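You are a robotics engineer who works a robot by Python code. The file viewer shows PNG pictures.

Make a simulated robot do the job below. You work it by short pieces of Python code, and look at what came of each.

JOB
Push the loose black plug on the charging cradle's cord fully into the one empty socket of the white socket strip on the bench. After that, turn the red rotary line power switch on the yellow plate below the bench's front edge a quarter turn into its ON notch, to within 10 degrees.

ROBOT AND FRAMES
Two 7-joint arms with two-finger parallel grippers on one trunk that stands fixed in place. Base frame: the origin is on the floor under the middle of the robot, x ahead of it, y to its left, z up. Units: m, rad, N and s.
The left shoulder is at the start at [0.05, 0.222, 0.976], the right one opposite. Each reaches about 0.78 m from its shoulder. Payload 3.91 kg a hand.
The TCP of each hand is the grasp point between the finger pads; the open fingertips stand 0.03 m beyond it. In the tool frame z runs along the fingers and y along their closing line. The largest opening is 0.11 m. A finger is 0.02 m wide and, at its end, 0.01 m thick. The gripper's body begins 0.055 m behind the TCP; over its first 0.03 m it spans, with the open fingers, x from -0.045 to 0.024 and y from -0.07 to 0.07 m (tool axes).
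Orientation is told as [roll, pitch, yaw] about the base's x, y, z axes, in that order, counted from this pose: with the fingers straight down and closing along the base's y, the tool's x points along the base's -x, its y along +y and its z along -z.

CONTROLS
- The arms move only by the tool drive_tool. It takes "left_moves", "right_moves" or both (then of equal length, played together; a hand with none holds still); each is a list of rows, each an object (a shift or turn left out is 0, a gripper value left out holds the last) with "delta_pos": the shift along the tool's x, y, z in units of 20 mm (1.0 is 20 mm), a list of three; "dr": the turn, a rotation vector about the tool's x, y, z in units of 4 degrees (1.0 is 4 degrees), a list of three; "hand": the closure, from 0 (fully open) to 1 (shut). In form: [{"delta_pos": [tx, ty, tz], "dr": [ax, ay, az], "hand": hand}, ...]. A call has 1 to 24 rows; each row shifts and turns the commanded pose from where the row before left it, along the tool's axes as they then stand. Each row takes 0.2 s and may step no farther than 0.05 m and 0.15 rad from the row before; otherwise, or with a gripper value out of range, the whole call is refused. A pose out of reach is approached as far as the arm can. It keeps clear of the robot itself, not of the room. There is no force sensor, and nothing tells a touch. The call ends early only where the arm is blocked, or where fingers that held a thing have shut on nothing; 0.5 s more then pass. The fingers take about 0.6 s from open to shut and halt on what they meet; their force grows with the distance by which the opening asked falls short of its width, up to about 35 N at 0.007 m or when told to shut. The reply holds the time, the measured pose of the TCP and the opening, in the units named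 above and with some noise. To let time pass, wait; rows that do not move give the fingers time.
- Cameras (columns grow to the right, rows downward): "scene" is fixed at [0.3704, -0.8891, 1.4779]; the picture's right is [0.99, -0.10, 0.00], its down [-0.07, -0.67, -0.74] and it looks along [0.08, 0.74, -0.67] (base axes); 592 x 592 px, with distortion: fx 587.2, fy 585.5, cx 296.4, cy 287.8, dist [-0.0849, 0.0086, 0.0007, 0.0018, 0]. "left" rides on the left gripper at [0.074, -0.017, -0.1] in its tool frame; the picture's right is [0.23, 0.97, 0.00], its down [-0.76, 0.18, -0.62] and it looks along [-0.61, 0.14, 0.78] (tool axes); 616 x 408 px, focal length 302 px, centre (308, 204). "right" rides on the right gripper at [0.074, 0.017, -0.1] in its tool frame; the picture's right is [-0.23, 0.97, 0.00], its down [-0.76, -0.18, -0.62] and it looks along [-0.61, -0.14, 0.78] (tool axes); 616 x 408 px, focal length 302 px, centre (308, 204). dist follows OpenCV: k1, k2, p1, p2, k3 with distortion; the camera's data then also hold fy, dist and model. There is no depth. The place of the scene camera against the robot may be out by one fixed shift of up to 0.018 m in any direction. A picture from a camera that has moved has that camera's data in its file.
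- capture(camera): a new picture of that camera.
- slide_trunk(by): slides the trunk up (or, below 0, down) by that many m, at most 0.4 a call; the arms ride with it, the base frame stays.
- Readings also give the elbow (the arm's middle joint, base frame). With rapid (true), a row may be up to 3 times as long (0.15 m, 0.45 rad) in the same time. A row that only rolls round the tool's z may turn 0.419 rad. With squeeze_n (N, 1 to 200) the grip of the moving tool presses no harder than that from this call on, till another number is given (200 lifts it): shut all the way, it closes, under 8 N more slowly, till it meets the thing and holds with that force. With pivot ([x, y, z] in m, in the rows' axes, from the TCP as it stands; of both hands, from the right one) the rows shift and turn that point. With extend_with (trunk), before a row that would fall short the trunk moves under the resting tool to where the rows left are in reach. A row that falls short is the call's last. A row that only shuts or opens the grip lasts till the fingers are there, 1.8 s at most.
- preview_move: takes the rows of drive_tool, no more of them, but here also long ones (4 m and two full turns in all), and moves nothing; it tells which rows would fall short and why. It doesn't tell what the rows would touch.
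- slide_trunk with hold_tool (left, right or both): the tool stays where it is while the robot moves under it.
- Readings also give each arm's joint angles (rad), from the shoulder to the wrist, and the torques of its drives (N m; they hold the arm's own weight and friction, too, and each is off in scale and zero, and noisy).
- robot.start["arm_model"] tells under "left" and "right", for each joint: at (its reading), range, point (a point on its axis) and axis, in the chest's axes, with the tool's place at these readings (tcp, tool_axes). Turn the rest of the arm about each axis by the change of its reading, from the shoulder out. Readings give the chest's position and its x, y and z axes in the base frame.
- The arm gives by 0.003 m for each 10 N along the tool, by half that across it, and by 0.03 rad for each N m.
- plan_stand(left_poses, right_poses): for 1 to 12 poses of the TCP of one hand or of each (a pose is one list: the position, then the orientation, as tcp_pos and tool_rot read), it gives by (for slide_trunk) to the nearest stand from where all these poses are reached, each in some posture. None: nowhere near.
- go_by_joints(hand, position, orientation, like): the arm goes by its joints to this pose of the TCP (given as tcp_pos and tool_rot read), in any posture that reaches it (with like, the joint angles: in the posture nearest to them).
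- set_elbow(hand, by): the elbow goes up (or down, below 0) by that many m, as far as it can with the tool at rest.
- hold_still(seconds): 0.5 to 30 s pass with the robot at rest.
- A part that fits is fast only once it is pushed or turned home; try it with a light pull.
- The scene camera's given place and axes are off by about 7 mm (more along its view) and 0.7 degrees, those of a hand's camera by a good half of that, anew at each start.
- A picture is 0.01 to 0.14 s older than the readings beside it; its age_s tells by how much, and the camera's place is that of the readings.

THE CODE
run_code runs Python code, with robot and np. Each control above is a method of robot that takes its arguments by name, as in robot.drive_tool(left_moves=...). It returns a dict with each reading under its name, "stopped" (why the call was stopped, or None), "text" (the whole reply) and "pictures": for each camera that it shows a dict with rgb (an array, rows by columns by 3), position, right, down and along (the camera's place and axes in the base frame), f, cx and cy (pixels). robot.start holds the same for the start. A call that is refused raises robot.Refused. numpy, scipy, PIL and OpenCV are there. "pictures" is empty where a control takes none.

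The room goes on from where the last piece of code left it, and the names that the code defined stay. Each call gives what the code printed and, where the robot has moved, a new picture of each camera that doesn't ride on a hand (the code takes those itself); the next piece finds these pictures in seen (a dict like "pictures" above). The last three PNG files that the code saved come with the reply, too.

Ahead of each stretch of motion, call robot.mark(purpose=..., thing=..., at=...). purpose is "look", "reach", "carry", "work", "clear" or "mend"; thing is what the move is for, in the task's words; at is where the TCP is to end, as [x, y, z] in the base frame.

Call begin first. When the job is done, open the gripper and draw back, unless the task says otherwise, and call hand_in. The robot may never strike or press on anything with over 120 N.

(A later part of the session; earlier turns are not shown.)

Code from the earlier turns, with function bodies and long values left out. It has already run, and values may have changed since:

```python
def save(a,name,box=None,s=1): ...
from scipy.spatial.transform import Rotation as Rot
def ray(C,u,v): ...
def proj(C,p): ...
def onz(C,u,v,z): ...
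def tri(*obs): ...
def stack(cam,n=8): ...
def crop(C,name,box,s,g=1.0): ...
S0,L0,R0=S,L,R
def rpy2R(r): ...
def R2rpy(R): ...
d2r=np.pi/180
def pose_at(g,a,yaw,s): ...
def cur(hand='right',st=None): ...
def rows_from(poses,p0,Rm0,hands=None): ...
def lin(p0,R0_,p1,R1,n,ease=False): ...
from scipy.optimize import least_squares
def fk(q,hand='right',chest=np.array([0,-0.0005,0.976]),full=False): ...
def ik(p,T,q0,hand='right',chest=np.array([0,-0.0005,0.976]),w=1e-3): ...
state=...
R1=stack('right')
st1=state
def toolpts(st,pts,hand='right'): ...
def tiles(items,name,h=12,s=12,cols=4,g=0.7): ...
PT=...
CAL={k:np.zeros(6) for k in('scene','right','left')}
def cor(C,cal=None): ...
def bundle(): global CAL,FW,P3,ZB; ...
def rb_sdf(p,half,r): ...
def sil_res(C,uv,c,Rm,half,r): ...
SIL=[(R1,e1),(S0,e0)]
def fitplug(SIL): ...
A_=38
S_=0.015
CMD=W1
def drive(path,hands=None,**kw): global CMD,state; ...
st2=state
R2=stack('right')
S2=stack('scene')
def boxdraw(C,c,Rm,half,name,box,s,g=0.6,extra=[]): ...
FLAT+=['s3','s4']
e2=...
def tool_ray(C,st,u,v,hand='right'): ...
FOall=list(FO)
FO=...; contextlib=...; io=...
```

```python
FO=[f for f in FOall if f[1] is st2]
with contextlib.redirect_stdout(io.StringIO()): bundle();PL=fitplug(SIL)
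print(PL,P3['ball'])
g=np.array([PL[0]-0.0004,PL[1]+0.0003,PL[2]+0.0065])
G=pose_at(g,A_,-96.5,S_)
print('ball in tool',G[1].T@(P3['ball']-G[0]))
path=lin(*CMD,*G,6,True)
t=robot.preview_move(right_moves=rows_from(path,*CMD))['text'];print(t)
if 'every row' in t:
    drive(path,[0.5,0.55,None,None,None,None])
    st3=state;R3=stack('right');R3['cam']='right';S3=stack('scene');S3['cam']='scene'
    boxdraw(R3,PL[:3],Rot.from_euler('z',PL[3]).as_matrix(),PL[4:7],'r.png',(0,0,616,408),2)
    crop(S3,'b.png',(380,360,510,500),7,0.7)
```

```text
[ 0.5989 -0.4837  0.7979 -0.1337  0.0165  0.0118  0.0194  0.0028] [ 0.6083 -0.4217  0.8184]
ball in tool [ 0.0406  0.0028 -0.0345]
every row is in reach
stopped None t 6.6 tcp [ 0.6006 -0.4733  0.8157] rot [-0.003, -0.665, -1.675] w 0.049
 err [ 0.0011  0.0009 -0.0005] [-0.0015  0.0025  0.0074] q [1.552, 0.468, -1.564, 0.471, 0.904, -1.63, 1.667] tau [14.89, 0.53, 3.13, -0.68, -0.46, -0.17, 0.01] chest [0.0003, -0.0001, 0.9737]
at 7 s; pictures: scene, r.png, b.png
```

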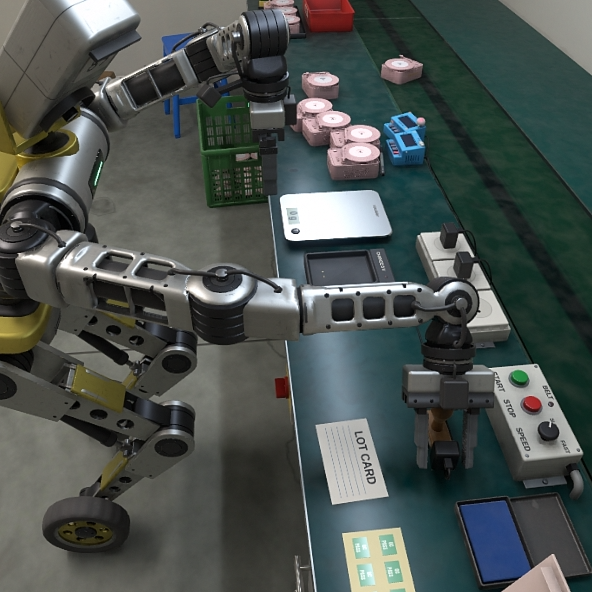

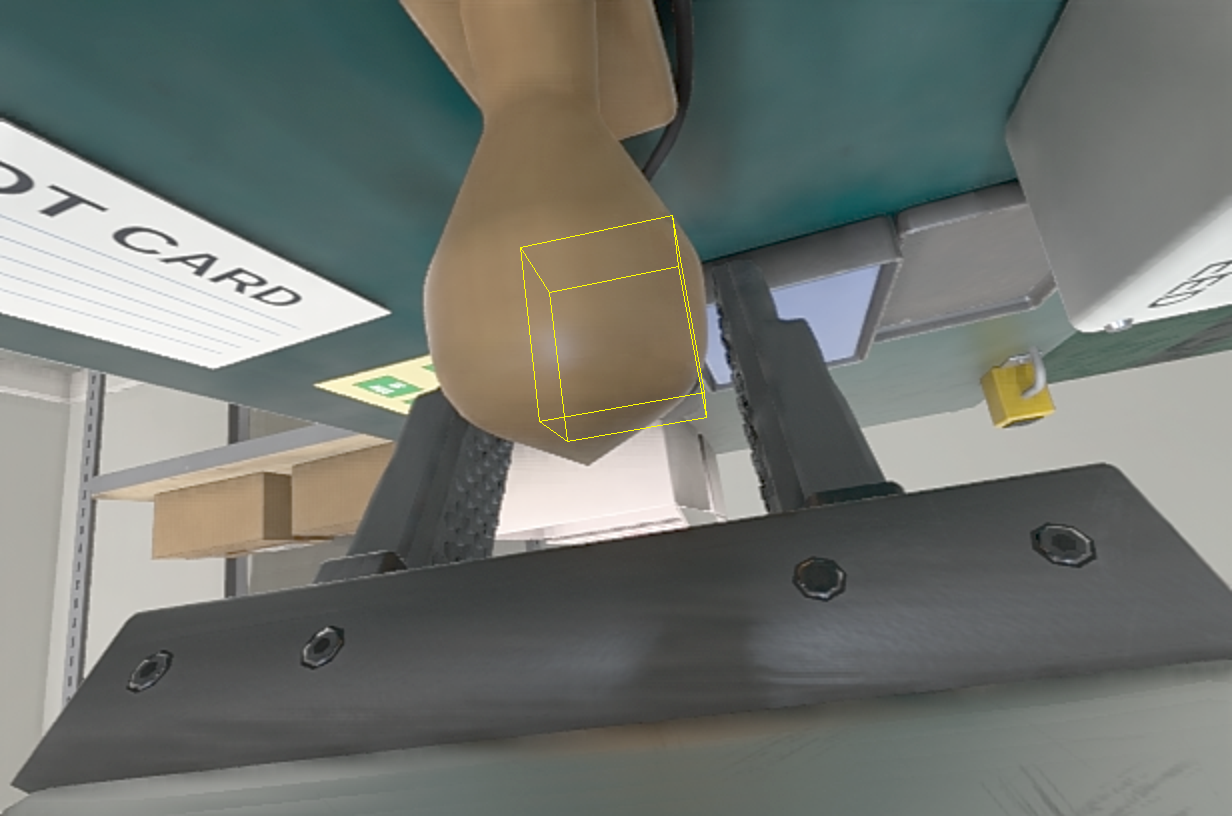

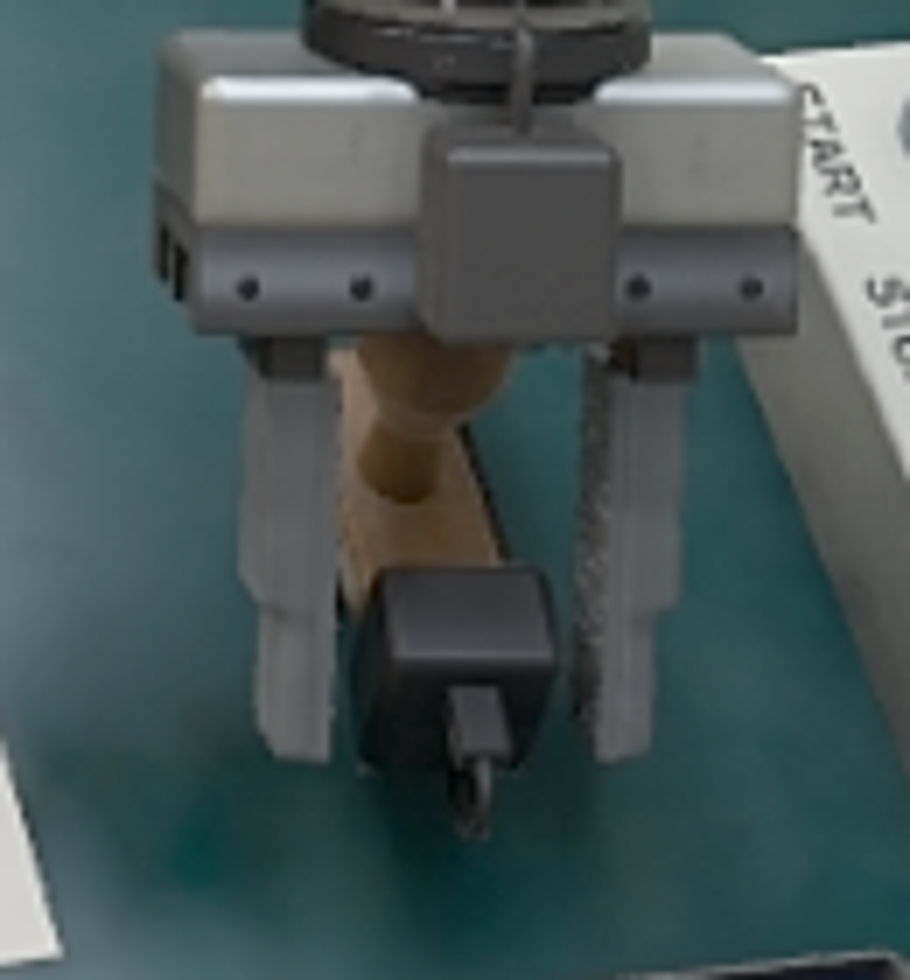

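```python
drive([CMD]*3,[0.64,0.72,1.0])
st4=state;S4=stack('scene');S4['cam']='scene'
crop(S4,'b.png',(380,360,510,500),7,0.7)
```

```text
stopped None t 7.9 tcp [ 0.6004 -0.4736  0.8158] rot [-0.002, -0.665, -1.683] w 0.0332
 err [ 0.0009  0.0006 -0.0004] [-0.0016  0.0018  0.    ] q [1.552, 0.461, -1.564, 0.459, 0.904, -1.63, 1.667] tau [15.08, -0.27, 2.98, -0.84, -0.43, -0.02, -0.04] chest [0.0003, -0.0001, 0.9737]
at 8 s; pictures: scene, b.png
```

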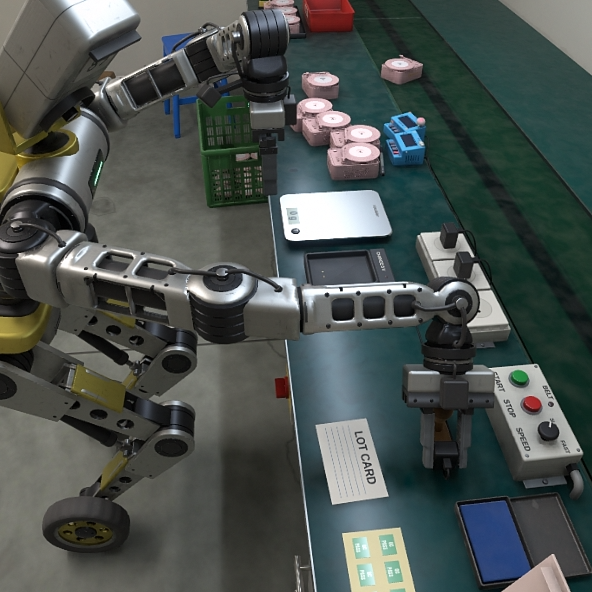

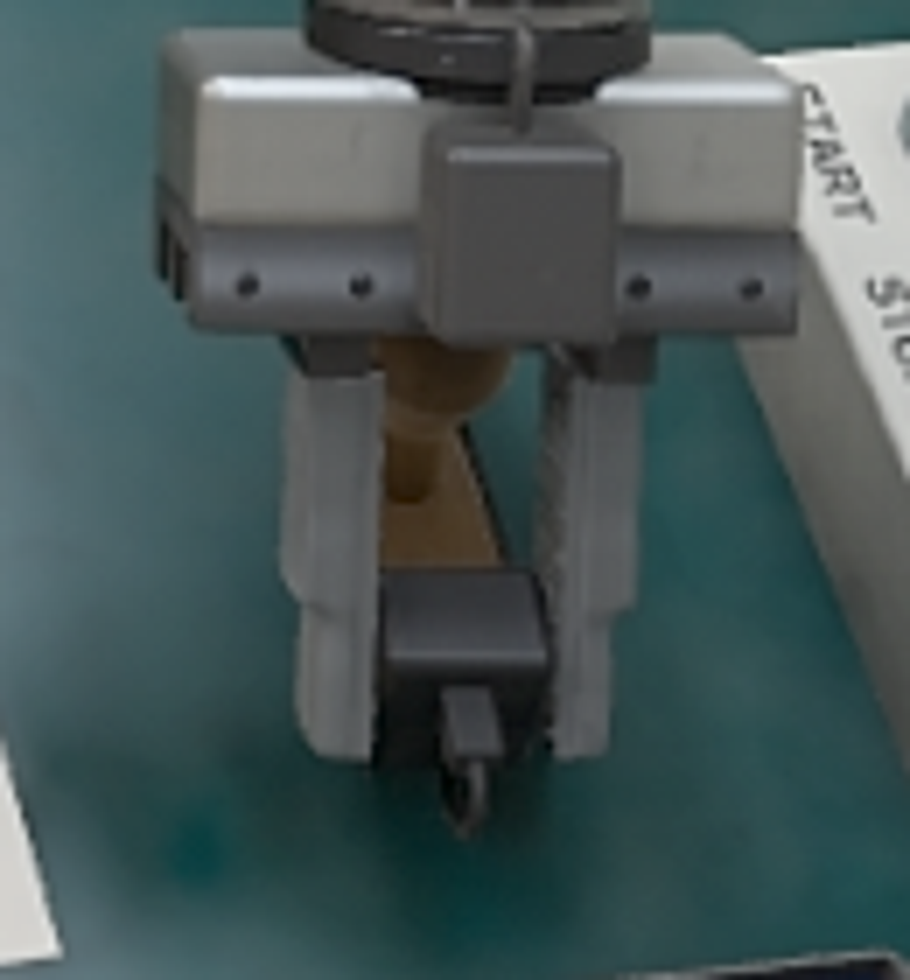

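```python
from scipy.interpolate import PchipInterpolator
def spl(keys,ts):
    f=PchipInterpolator(ts,np.array(keys));return [pose_at(k[:3],k[3],k[4],S_) for k in f(np.arange(1,ts[-1]+1))]
path=spl([[*g,A_,-96.5],[g[0],g[1],g[2]+0.012,A_,-96.3],[g[0]+0.001,g[1],g[2]+0.05,A_,-93],[0.618,-0.468,g[2]+0.092,A_,-83],[0.657,-0.385,g[2]+0.098,A_,-62]],[0,1,3,6,10])
t=robot.preview_move(right_moves=rows_from(path,*CMD))['text'];print(t)
if 'every row' in t:
    robot.mark(purpose='carry',thing='loose black plug',at=[0.725,-0.21,0.865])
    drive(path)
    st5=state;R5=stack('right');R5['cam']='right';S5=stack('scene');S5['cam']='scene'
    save(R5['rgb'],'r.png',s=2)
    crop(S5,'b.png',(380,260,592,500),5,0.7)
```

```text
every row is in reach
stopped None t 10.4 tcp [ 0.6536 -0.3762  0.9147] rot [-0.003, -0.669, -1.08] w 0.0332
 err [0.0009 0.0006 0.0005] [-0.0062 -0.0006  0.0003] q [1.74, 0.468, -1.595, 0.768, 0.984, -1.573, 1.335] tau [15.37, -0.36, 5.13, -0.81, -0.41, 0.34, -0.1] chest [-0.0007, -0.0001, 0.9767]
at 10 s; pictures: scene, r.png, b.png
```

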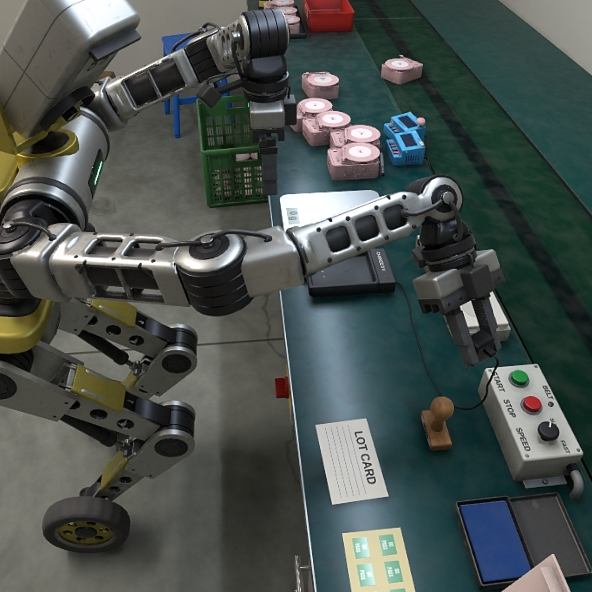

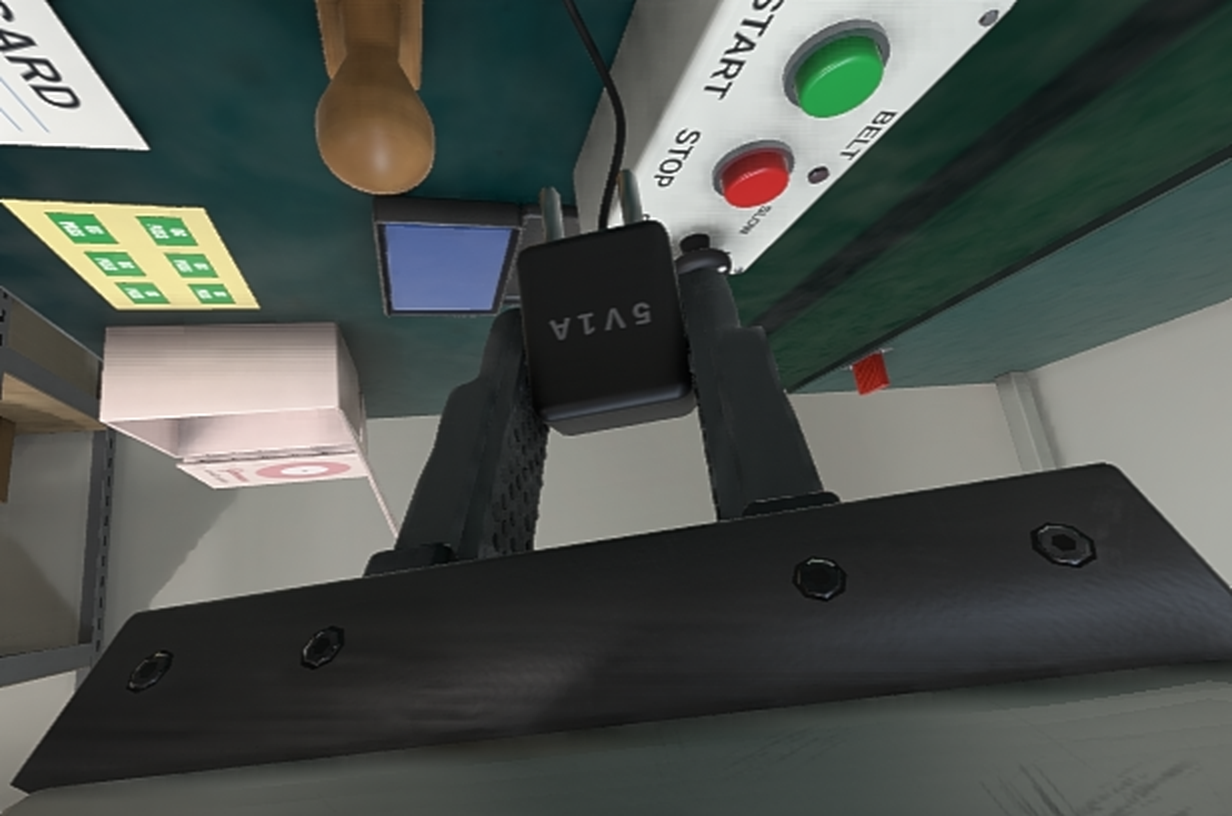

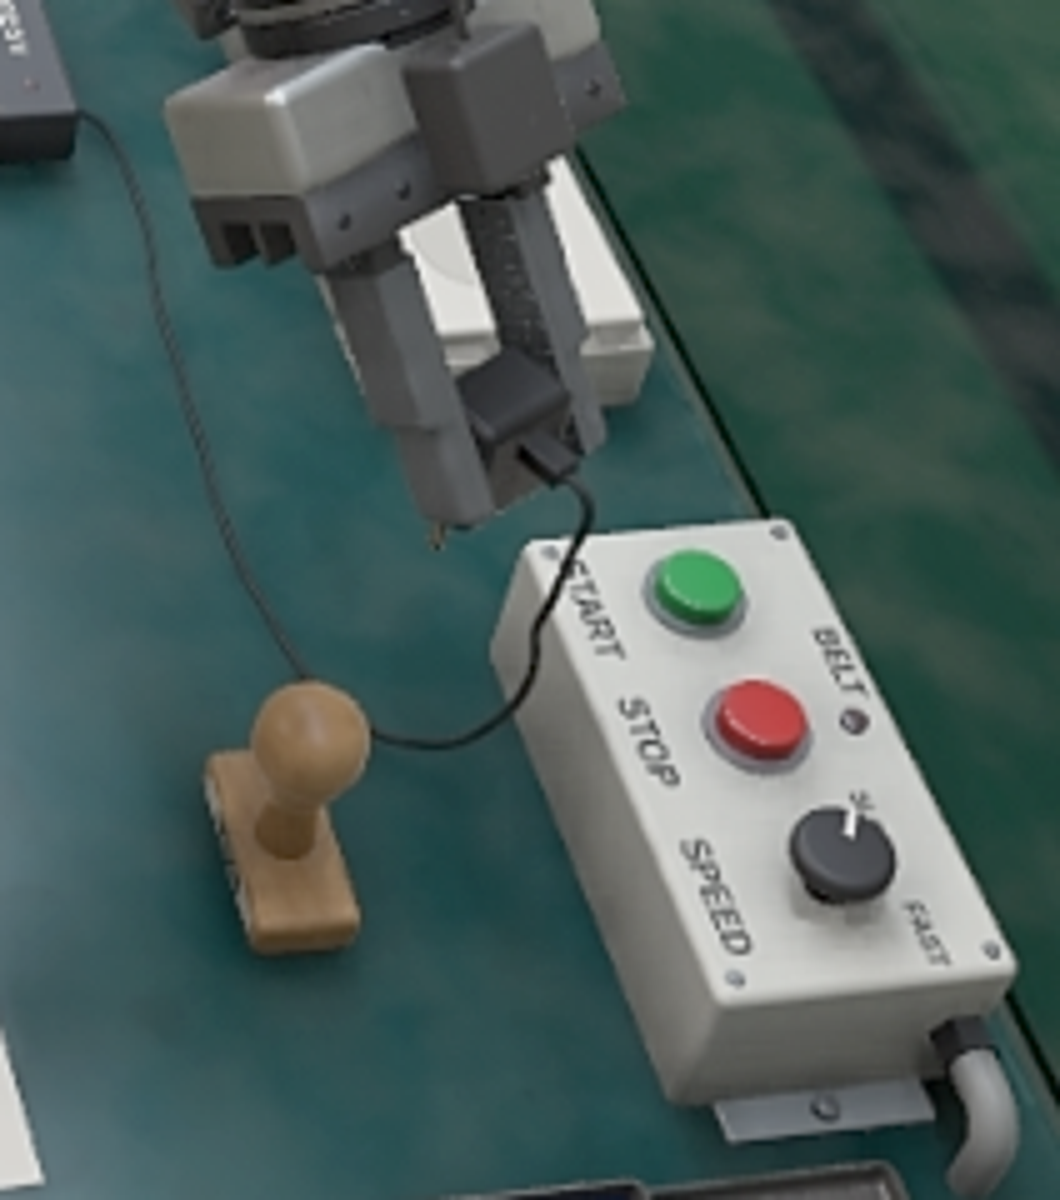

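```python
path=spl([[0.657,-0.385,g[2]+0.098,A_,-62],[0.688,-0.29,0.899,A_,-30],[0.722,-0.217,0.882,A_,-2]],[0,4,9])
t=robot.preview_move(right_moves=rows_from(path,*CMD))['text'];print(t)
def look(n=8):
    a=stack('right',n);a['cam']='right';b=stack('scene',n);b['cam']='scene';return state,a,b
if 'every row' in t:
    drive(path)
    st6,R6,S6=look()
    save(R6['rgb'],'r.png',s=2)
    crop(S6,'b.png',(380,180,592,420),5,0.7)
```

```text
every row is in reach
Traceback (most recent call last):
  File "code21", line 7, in <module>
    drive(path)
    ~~~~~^^^^^^
  File "code14", line 5, in drive
    state=robot.drive_tool(right_moves=rows_from(path,*CMD,hands),**kw);CMD=path[-1]
Refused: row 1 steps farther than a row can; nothing moved
at 10 s; pictures: scene
```

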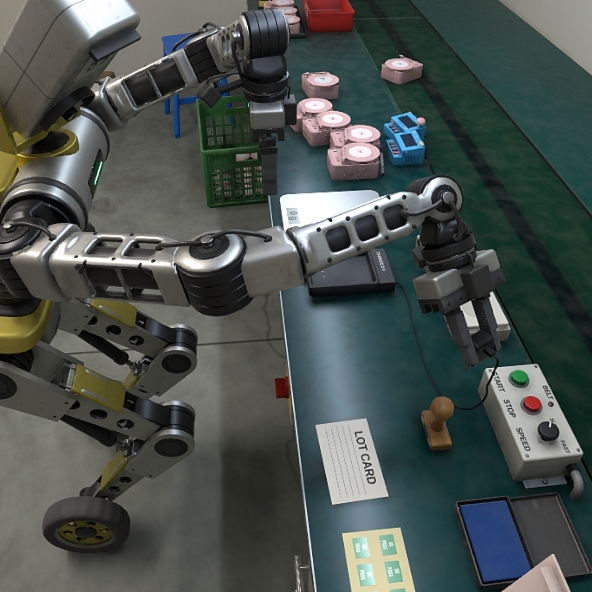

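```python
path=spl([[0.657,-0.385,g[2]+0.098,A_,-62],[0.688,-0.29,0.899,A_,-30],[0.722,-0.217,0.882,A_,-2]],[0,5,10])
drive(path)
st6,R6,S6=look()
save(R6['rgb'],'r.png',s=2)
crop(S6,'b.png',(380,180,592,420),5,0.7)
```

```text
stopped None t 12.8 tcp [ 0.7139 -0.2172  0.8939] rot [0.006, -0.665, -0.036] w 0.0333
 err [ 0.0011 -0.0005  0.0001] [ 0.0047 -0.0019  0.0026] q [1.648, 0.396, -1.449, 0.846, 1.208, -1.141, 0.527] tau [15.8, 0.38, 5.61, -0.48, -0.29, 0.78, 0.01] chest [-0.0007, 0.0001, 0.9764]
at 13 s; pictures: scene, r.png, b.png
```

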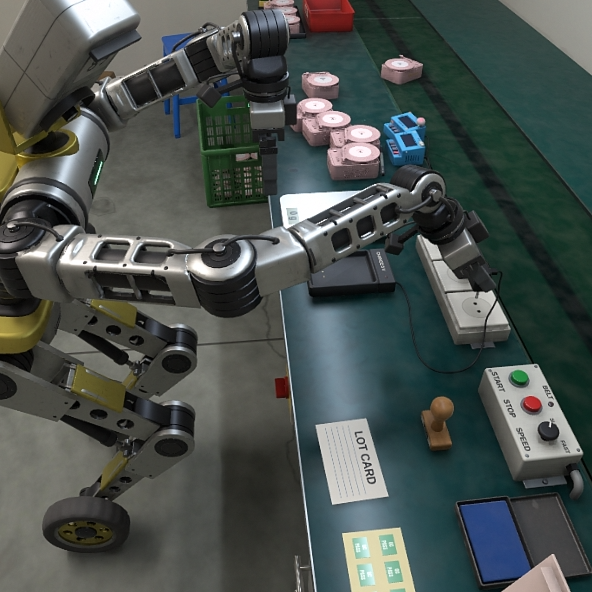

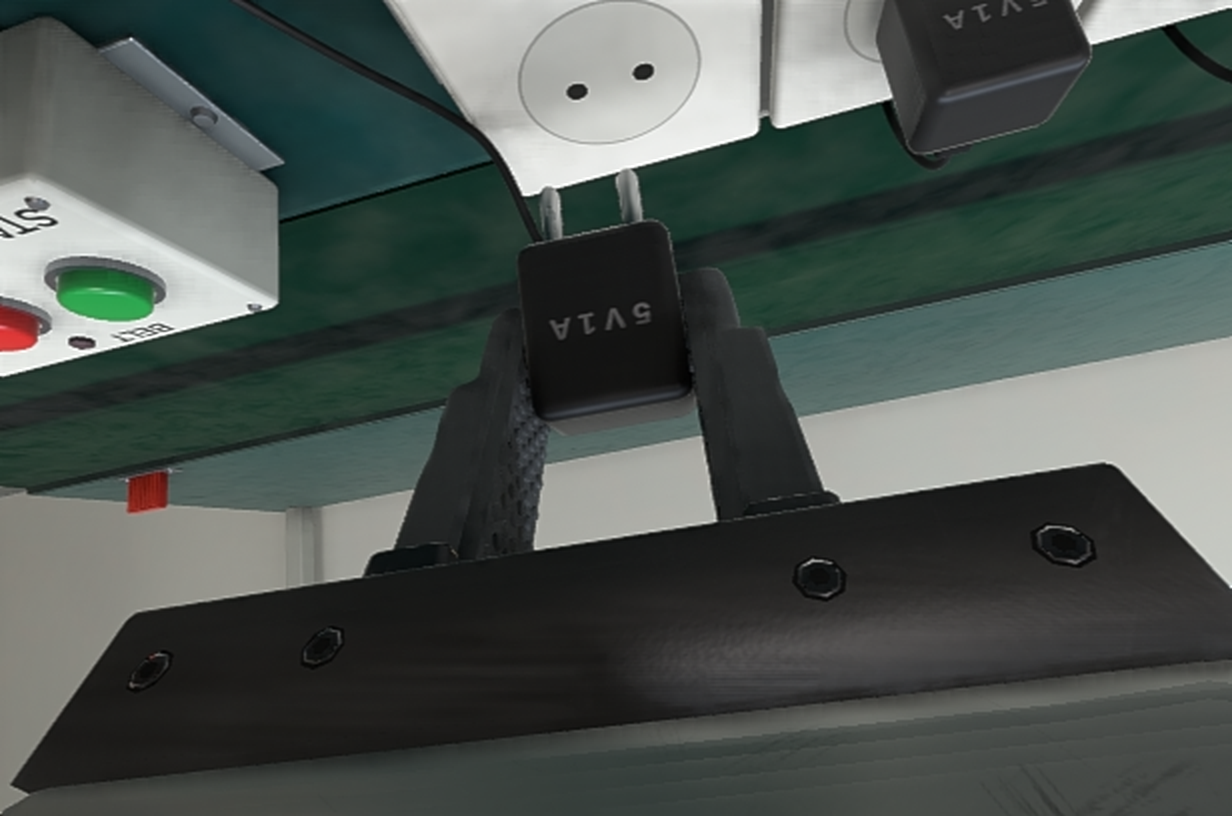

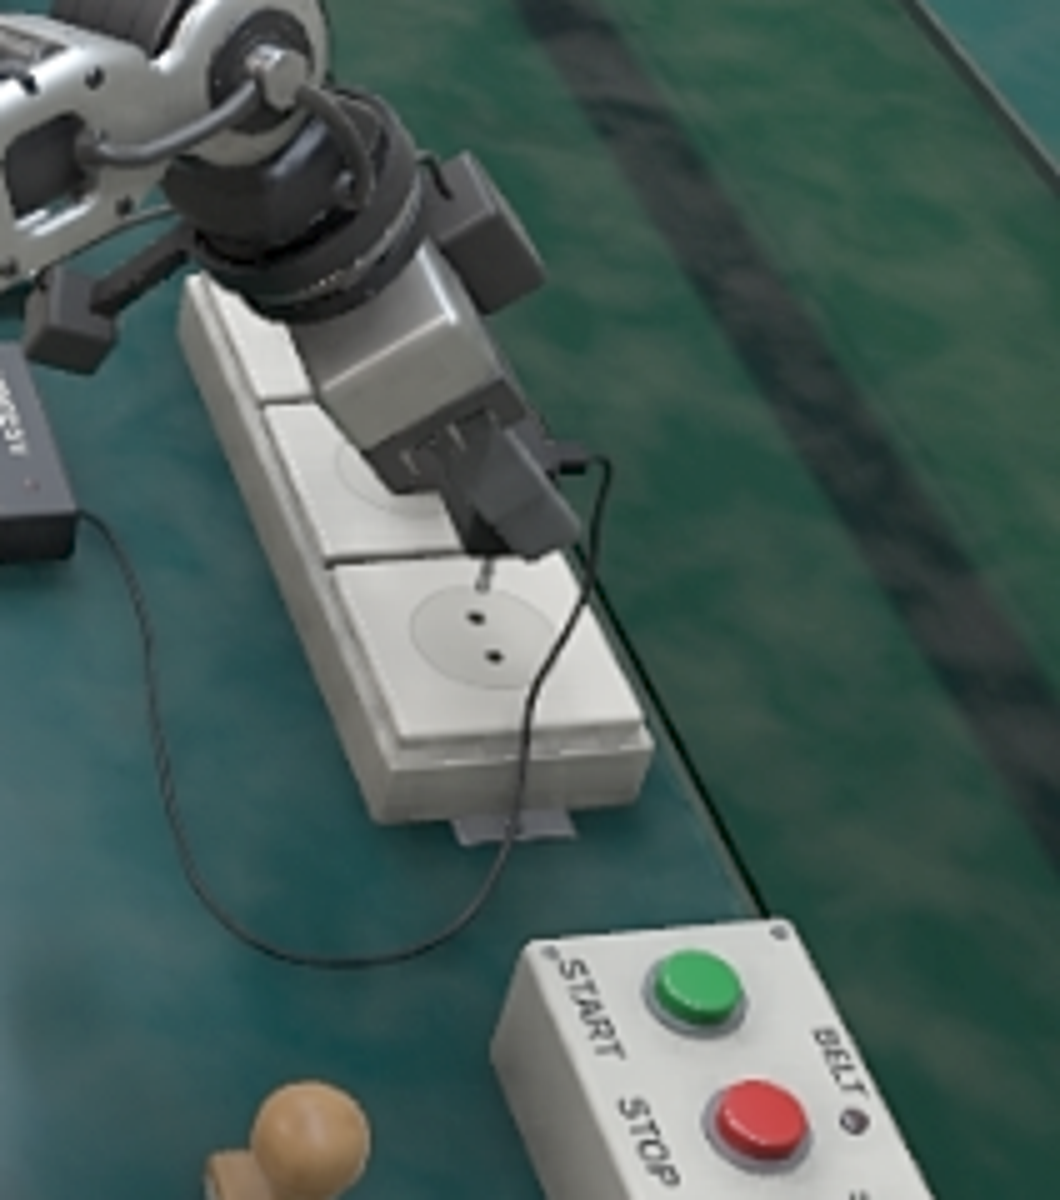

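```python
def blob(C,u,v,h):
    a=C['rgb'].astype(float).mean(2)
    for it in range(2):
        u0,v0=int(round(u))-h,int(round(v))-h;w=a[v0:v0+2*h,u0:u0+2*h]
        bg=np.median(np.r_[w[0],w[-1],w[:,0],w[:,-1]]);m=np.clip(((bg-w)/(bg-w.min())-0.2)/0.5,0,1)
        yy,xx=np.mgrid[:2*h,:2*h];u,v=u0+0.5+(m*xx).sum()/m.sum(),v0+0.5+(m*yy).sum()/m.sum()
    return float(u),float(v)
hS=[blob(S0,479,311.2,4),blob(S0,475.2,303.6,4)];h6=[blob(R6,288.5,45.5,9),blob(R6,321.5,36,9)]
print(hS,h6)
tiles([(R6,*h6[0]),(R6,*h6[1]),(R6,127,153.5),(R6,19,102),(R5,494.5,8.5),(S0,535.8,366.3),(R5,75,75),(R5,102.5,104),(R5,130.5,154.5),(R6,41,171),(R5,409.5,87.5),(S0,550.8,404),(R6,101.5,58.5),(S0,482.6,345),(S6,476.6,298),(S5,467,369)],'a.png')
crop(R6,'b.png',(245,75,365,225),9,0.5)
crop(R5,'c.png',(245,75,365,225),9,0.5)
```

```text
[(478.88931526561936, 311.31028900347764), (475.3325934579439, 303.70443925233644)] [(288.57161233528274, 45.85459502248548), (321.79690419367915, 35.98020506630823)]
at 13 s; pictures: a.png, b.png, c.png
```

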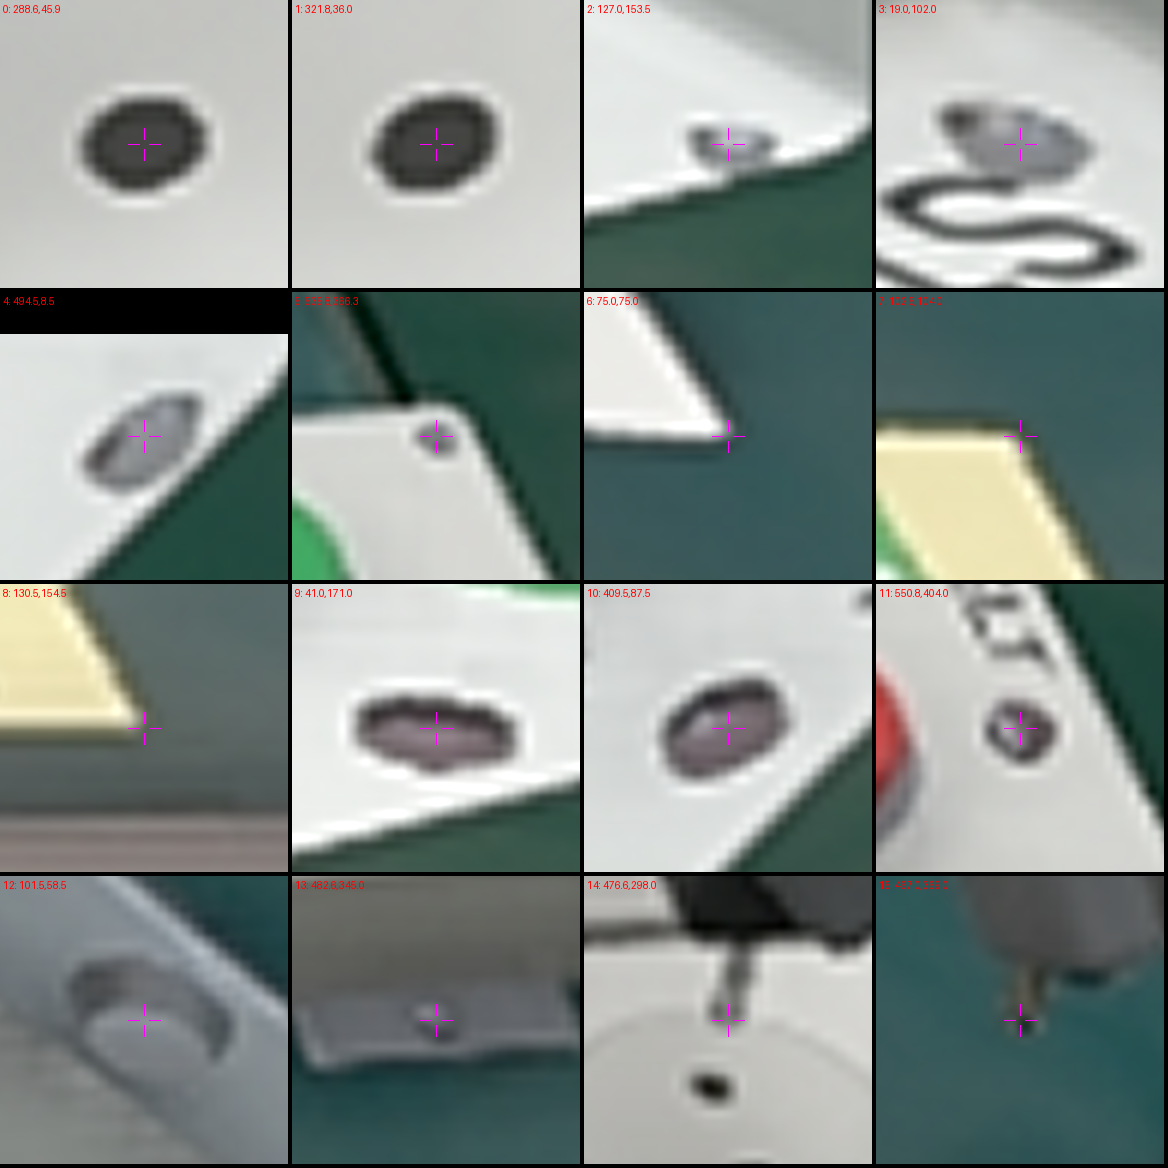

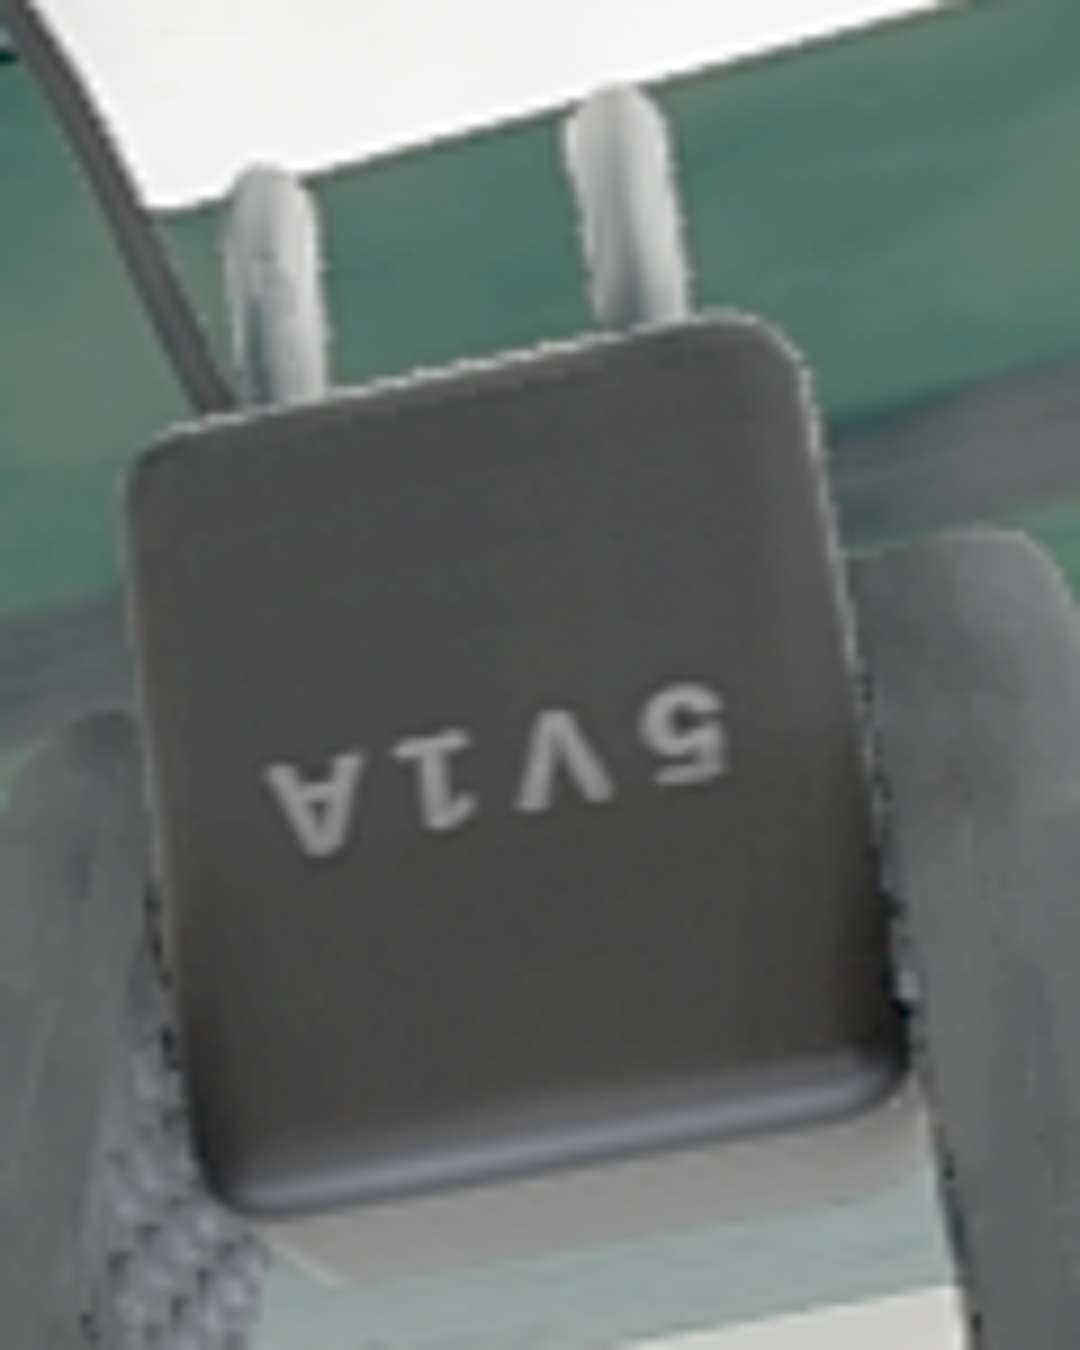

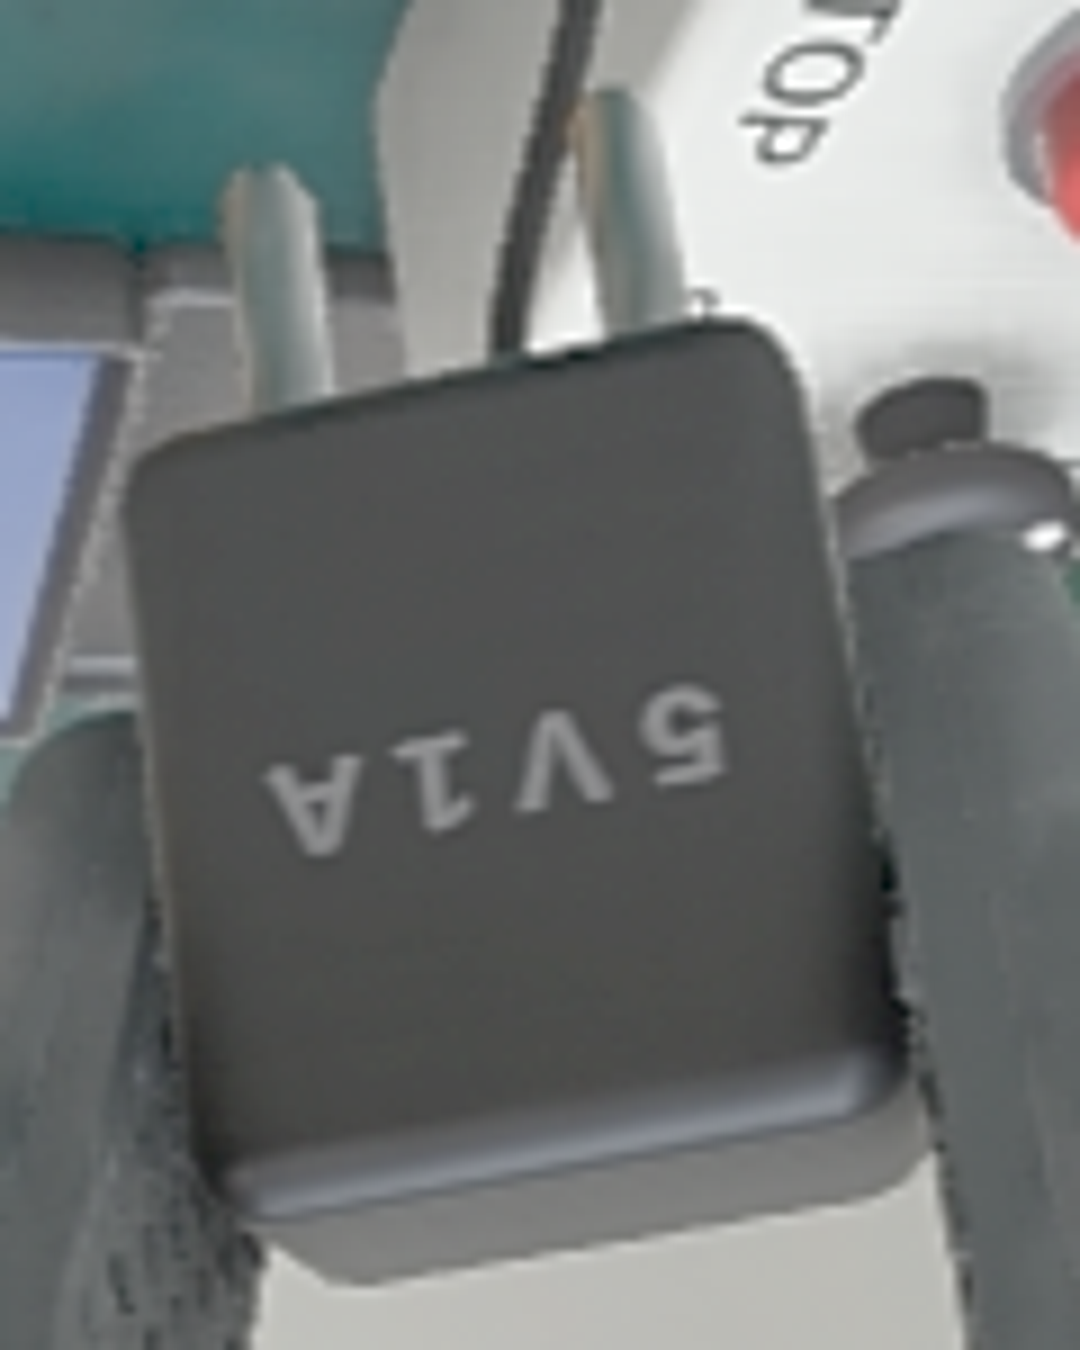

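```python
PT['h1']=[(S0,*hS[0]),(R6,*h6[0])];PT['h2']=[(S0,*hS[1]),(R6,*h6[1])]
PT['k3']=[(R6,127.3,153.9),(R5,494.3,9.1),(S0,535.8,366.6)];PT['k2'].append((R6,18.7,101.8))
PT['c3'].append((R5,75.6,75.3));PT['s1'].append((R5,102.5,103.5));PT['s3'].append((R5,130.9,154.5))
PT['led']=[(R6,41,171.3),(R5,409.2,87.5),(S0,550.9,404.3)]
bundle()
dh=P3['h2']-P3['h1'];print('holes',dh,np.linalg.norm(dh))
PL=fitplug(SIL)
p,T=cur('right',st4);print('plug in tool at grasp',T.T@(PL[:3]-p),'tips',T.T@(np.r_[PL[:2],ZB]-p))
def toolcam(C,st):
    D=cor(C);p,T=cur('right',st);D['position']=T.T@(D['position']-p)
    for k in('right','down','along'):D[k]=T.T@D[k]
    return D
eh=np.array([(200,430),(400,383),(550,349),(700,319),(812,440),(830,540),(850,650),(131,560),(141,700),(160,870),(450,1271),(650,1235),(830,1203),(300,1265)])/9+[245,75]
pinuv=np.array([(274.55,94.55),(313.2,85.7)])
TC=toolcam(R6,st6);TS6=toolcam(S6,st6);TS5=toolcam(S5,st5)
Tn=rpy2R([0,-A_*d2r,0]).T   # plug axes (x short, y long, z up) in the tool
def f(x,pr=False):
    Rm=Tn@Rot.from_rotvec(x[3:6]).as_matrix();half=np.array([PL[5],PL[4],x[8]])
    r=sil_res(TC,eh,x[:3],Rm,half,0.003)
    tp=x[:3]+np.array([[0,-x[7]/2,-x[6]],[0,x[7]/2,-x[6]]])@Rm.T
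    r+=list(np.ravel(proj(TC,tp)-pinuv)*2)+list((proj(TS6,tp[0])[0]-[476.2,298.0])*1.5)+list((proj(TS5,tp[0])[0]-[467,369.5])*1.)
    r+=[(x[7]-0.019)/0.0002,(x[6]-0.0385)/0.002,(x[8]-PL[6])/0.0005,x[3]/0.02,x[4]/0.05,x[5]/0.02]
    if pr: return tp,Rm
    return np.array(r)
s=least_squares(f,[0.004,0.0001,0.02,0.001,0.001,0.001,0.0385,0.019,0.0197],x_scale=[.01,.01,.01,1,1,1,.01,.01,.01],diff_step=1e-3)
print(s.x,s.fun.round(1));TP,RP=f(s.x,True);print(TP);PH=s.x
```

```text
c1 [ 0.5136 -0.3854  0.759 ] [ 0.7 -0.   0.3 -0.7 -0.2 -0.2]
c2 [ 0.4359 -0.3894  0.759 ] [ 0.1  0.2  0.2 -0.3 -0.1  0.1]
c3 [ 0.5195 -0.5147  0.7594] [ 0.2  0.3  0.1 -0.5 -0.6 -0.4  0.1 -0.5  0.5  0.2]
c4 [ 0.442  -0.5189  0.7594] [-0.2  0.4 -0.1 -0.4  0.2 -0.6]
s1 [ 0.526  -0.5569  0.7584] [-0.3 -0.6 -0.4 -0.2  0.6 -0.3 -0.2 -0.  -0.1  1.5]
s2 [ 0.4495 -0.5569  0.7587] [-0.2 -0.2 -0.4  0.6  0.2 -0.2 -0.2  0.3]
k1 [ 0.7018 -0.5054  0.8134] [ 0.6  0.1  0.4 -0.5 -0.2  0.2]
k2 [ 0.7013 -0.3586  0.8138] [ 0.4 -0.  -0.3 -0.7 -0.   0.5]
p1 [ 0.4903 -0.0748  0.7712] [ 0.2 -0.  -0.2  0.2 -0.2 -0.1]
p2 [ 0.4905 -0.0607  0.771 ] [ 0.2 -0.1 -0.1  0.4 -0.3  0.1]
ball [ 0.6086 -0.4204  0.8176] [-0.4  0.4  0.2  0.1]
y1 [ 0.4127 -0.2353  0.6599] [ 0.1 -0.4 -0.2  0.3]
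y2 [ 0.4123 -0.1576  0.6617] [-0.1  0.3  0.1 -0.2]
s3 [ 0.526  -0.6681  0.7587] [-0.5 -0.1  0.5 -0.3 -0.2  0.3 -0.1  0.9]
s4 [ 0.449  -0.6693  0.7588] [-0.6 -0.1  0.3  0.5]
h1 [ 0.7343 -0.2182  0.7976] [ 0.2 -0.2 -0.  -0.1]
h2 [ 0.7345 -0.1991  0.7974] [ 0.2 -0.2 -0.1 -0.1]
k3 [ 0.7729 -0.3585  0.8133] [-0.6 -0.7  0.7  0.4 -0.1  0.1]
led [ 0.7663 -0.4289  0.8137] [-0.1 -0.5  0.6  0.6 -0.5  0.3]
f [ 0.4 -0.7]
f [0.9 0.2]
f [-2.2  1.1]
f [-0.2 -1.7]
{'scene': array([-0.013 , -0.0075, -0.0047,  0.0005, -0.0035, -0.0057]), 'right': array([ 0.0001, -0.0011,  0.0016,  0.009 , -0.0039,  0.0019]), 'left': array([ 0.0017, -0.0024, -0.0048,  0.0067, -0.0024, -0.0022])} [0.7589 0.0094 0.0307] cost 36.0629505527626 sd [0.0038 0.0036 0.0022 0.0038 0.0044 0.0032 0.0004 0.0006 0.0004 0.0018
 0.0014 0.001  0.0021 0.0019 0.002  0.0045 0.0041 0.0029 0.0008 0.0003
 0.0008]
holes [ 0.0002  0.0191 -0.0002] 0.019087125855516602
[ 0.599  -0.483   0.7971 -0.1316  0.0167  0.012   0.0198  0.0031] -7.537348759385499 [ 0.4  0.3 -0.  -0.4  0.2  0.1  0.1 -0.2  0.2  0.1 -0.1  0.9  0.6  0.6
  0.1 -0.3 -0.5 -0.1  0.2 -0.   0.5 -0.3 -0.7 -0.5  0.  -0.3 -0.5 -0.
 -0.3  0.3 -0.1  0.1  0.2  0.2 -0.4 -0.4 -0.7  0.1  0.1  0.   0.1  0. ]
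plug in tool at grasp [ 0.0041 -0.0003  0.0206] tips [ 0.0276 -0.0003  0.0506]
[ 0.0062  0.      0.0178  0.0086  0.0144 -0.0062  0.0393  0.019   0.0197] [-0.3  0.1  0.2 -0.1 -0.  -0.1 -0.  -0.4  0.1  0.   0.1 -0.1 -0.2  0.3
  0.1  0.  -0.3 -0.1  0.8  0.2  0.6 -1.2  0.2  0.4 -0.2  0.4  0.3 -0.3]
[[ 0.031  -0.0092  0.0485]
 [ 0.0308  0.0099  0.0484]]
at 13 s; pictures: none, as the robot has not moved
```

```python
cR=cor(R6);cS=cor(S0);zs=0.7975
a=onz(cR,245+200/9,75+203/9,zs);b=onz(cR,378,67.5,zs);c=onz(cR,615,4.5,zs);print(a,b,c)
a=onz(cS,410+85/8,215+143/8,zs);b=onz(cS,410+402/8,215+900/8,zs);print(a,b,np.arctan2(b[0]-a[0],a[1]-b[1])/d2r)
Hc=(P3['h1']+P3['h2'])/2
tipT=TP.mean(0)
TI=rpy2R([0,-(A_+0.3)*d2r,-0.2*d2r]);print('plug axes',Rot.from_matrix(TI@RP).as_rotvec()/d2r)
pI=Hc+[0,0,0.005]-TI@tipT;print(pI)
```

```text
[ 0.7743 -0.2454  0.7975] [ 0.7742 -0.1681  0.7975] [ 0.7751 -0.0311  0.7975]
[0.6916 0.0064 0.7975] [ 0.6908 -0.2523  0.7975] -0.17231805850960602
plug axes [ 0.4972  0.5256 -0.5558]
[ 0.7286 -0.209   0.8597]
at 13 s; pictures: none, as the robot has not moved
```

```python
TI=rpy2R([-0.2*d2r,-(A_+0.3)*d2r,0]);pI=Hc+[-0.0005,0,0.005]-TI@tipT
p0_,T0_=CMD
path=[]
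for (p,T),tz in zip(lin(*CMD,pI,TI,4,True)+[(pI,TI)]*2,[0.08,0.28,0.55,0.78,0.93,1]):
    path.append((np.r_[p[:2],p0_[2]+(pI[2]-p0_[2])*tz],T))
robot.mark(purpose='carry',thing='loose black plug',at=[float(x) for x in pI])
drive(path)
st7,R7,S7=look()
crop(R7,'a.png',(245,55,345,135),11,0.8)
crop(S7,'b.png',(450,275,510,335),16,0.8)
print(proj(cor(R7),[P3['h1'],P3['h2']]),toolpts(st7,TP))
```

```text
stopped None t 14.3 tcp [ 0.7269 -0.2102  0.8605] rot [-0.003, -0.674, -0.002] w 0.0333
 err [-0.0012 -0.0013  0.0008] [ 0.0004 -0.0055 -0.0017] q [1.583, 0.339, -1.443, 0.742, 1.194, -1.058, 0.464] tau [15.88, 0.2, 5.31, -0.3, -0.15, 0.74, -0.04] chest [-0.0007, -0.0, 0.9764]
[[275.51    88.3465]
 [313.6899  78.8051]] [[ 0.7329 -0.2195  0.8033]
 [ 0.7331 -0.2005  0.8034]]
at 14 s; pictures: scene, a.png, b.png
```

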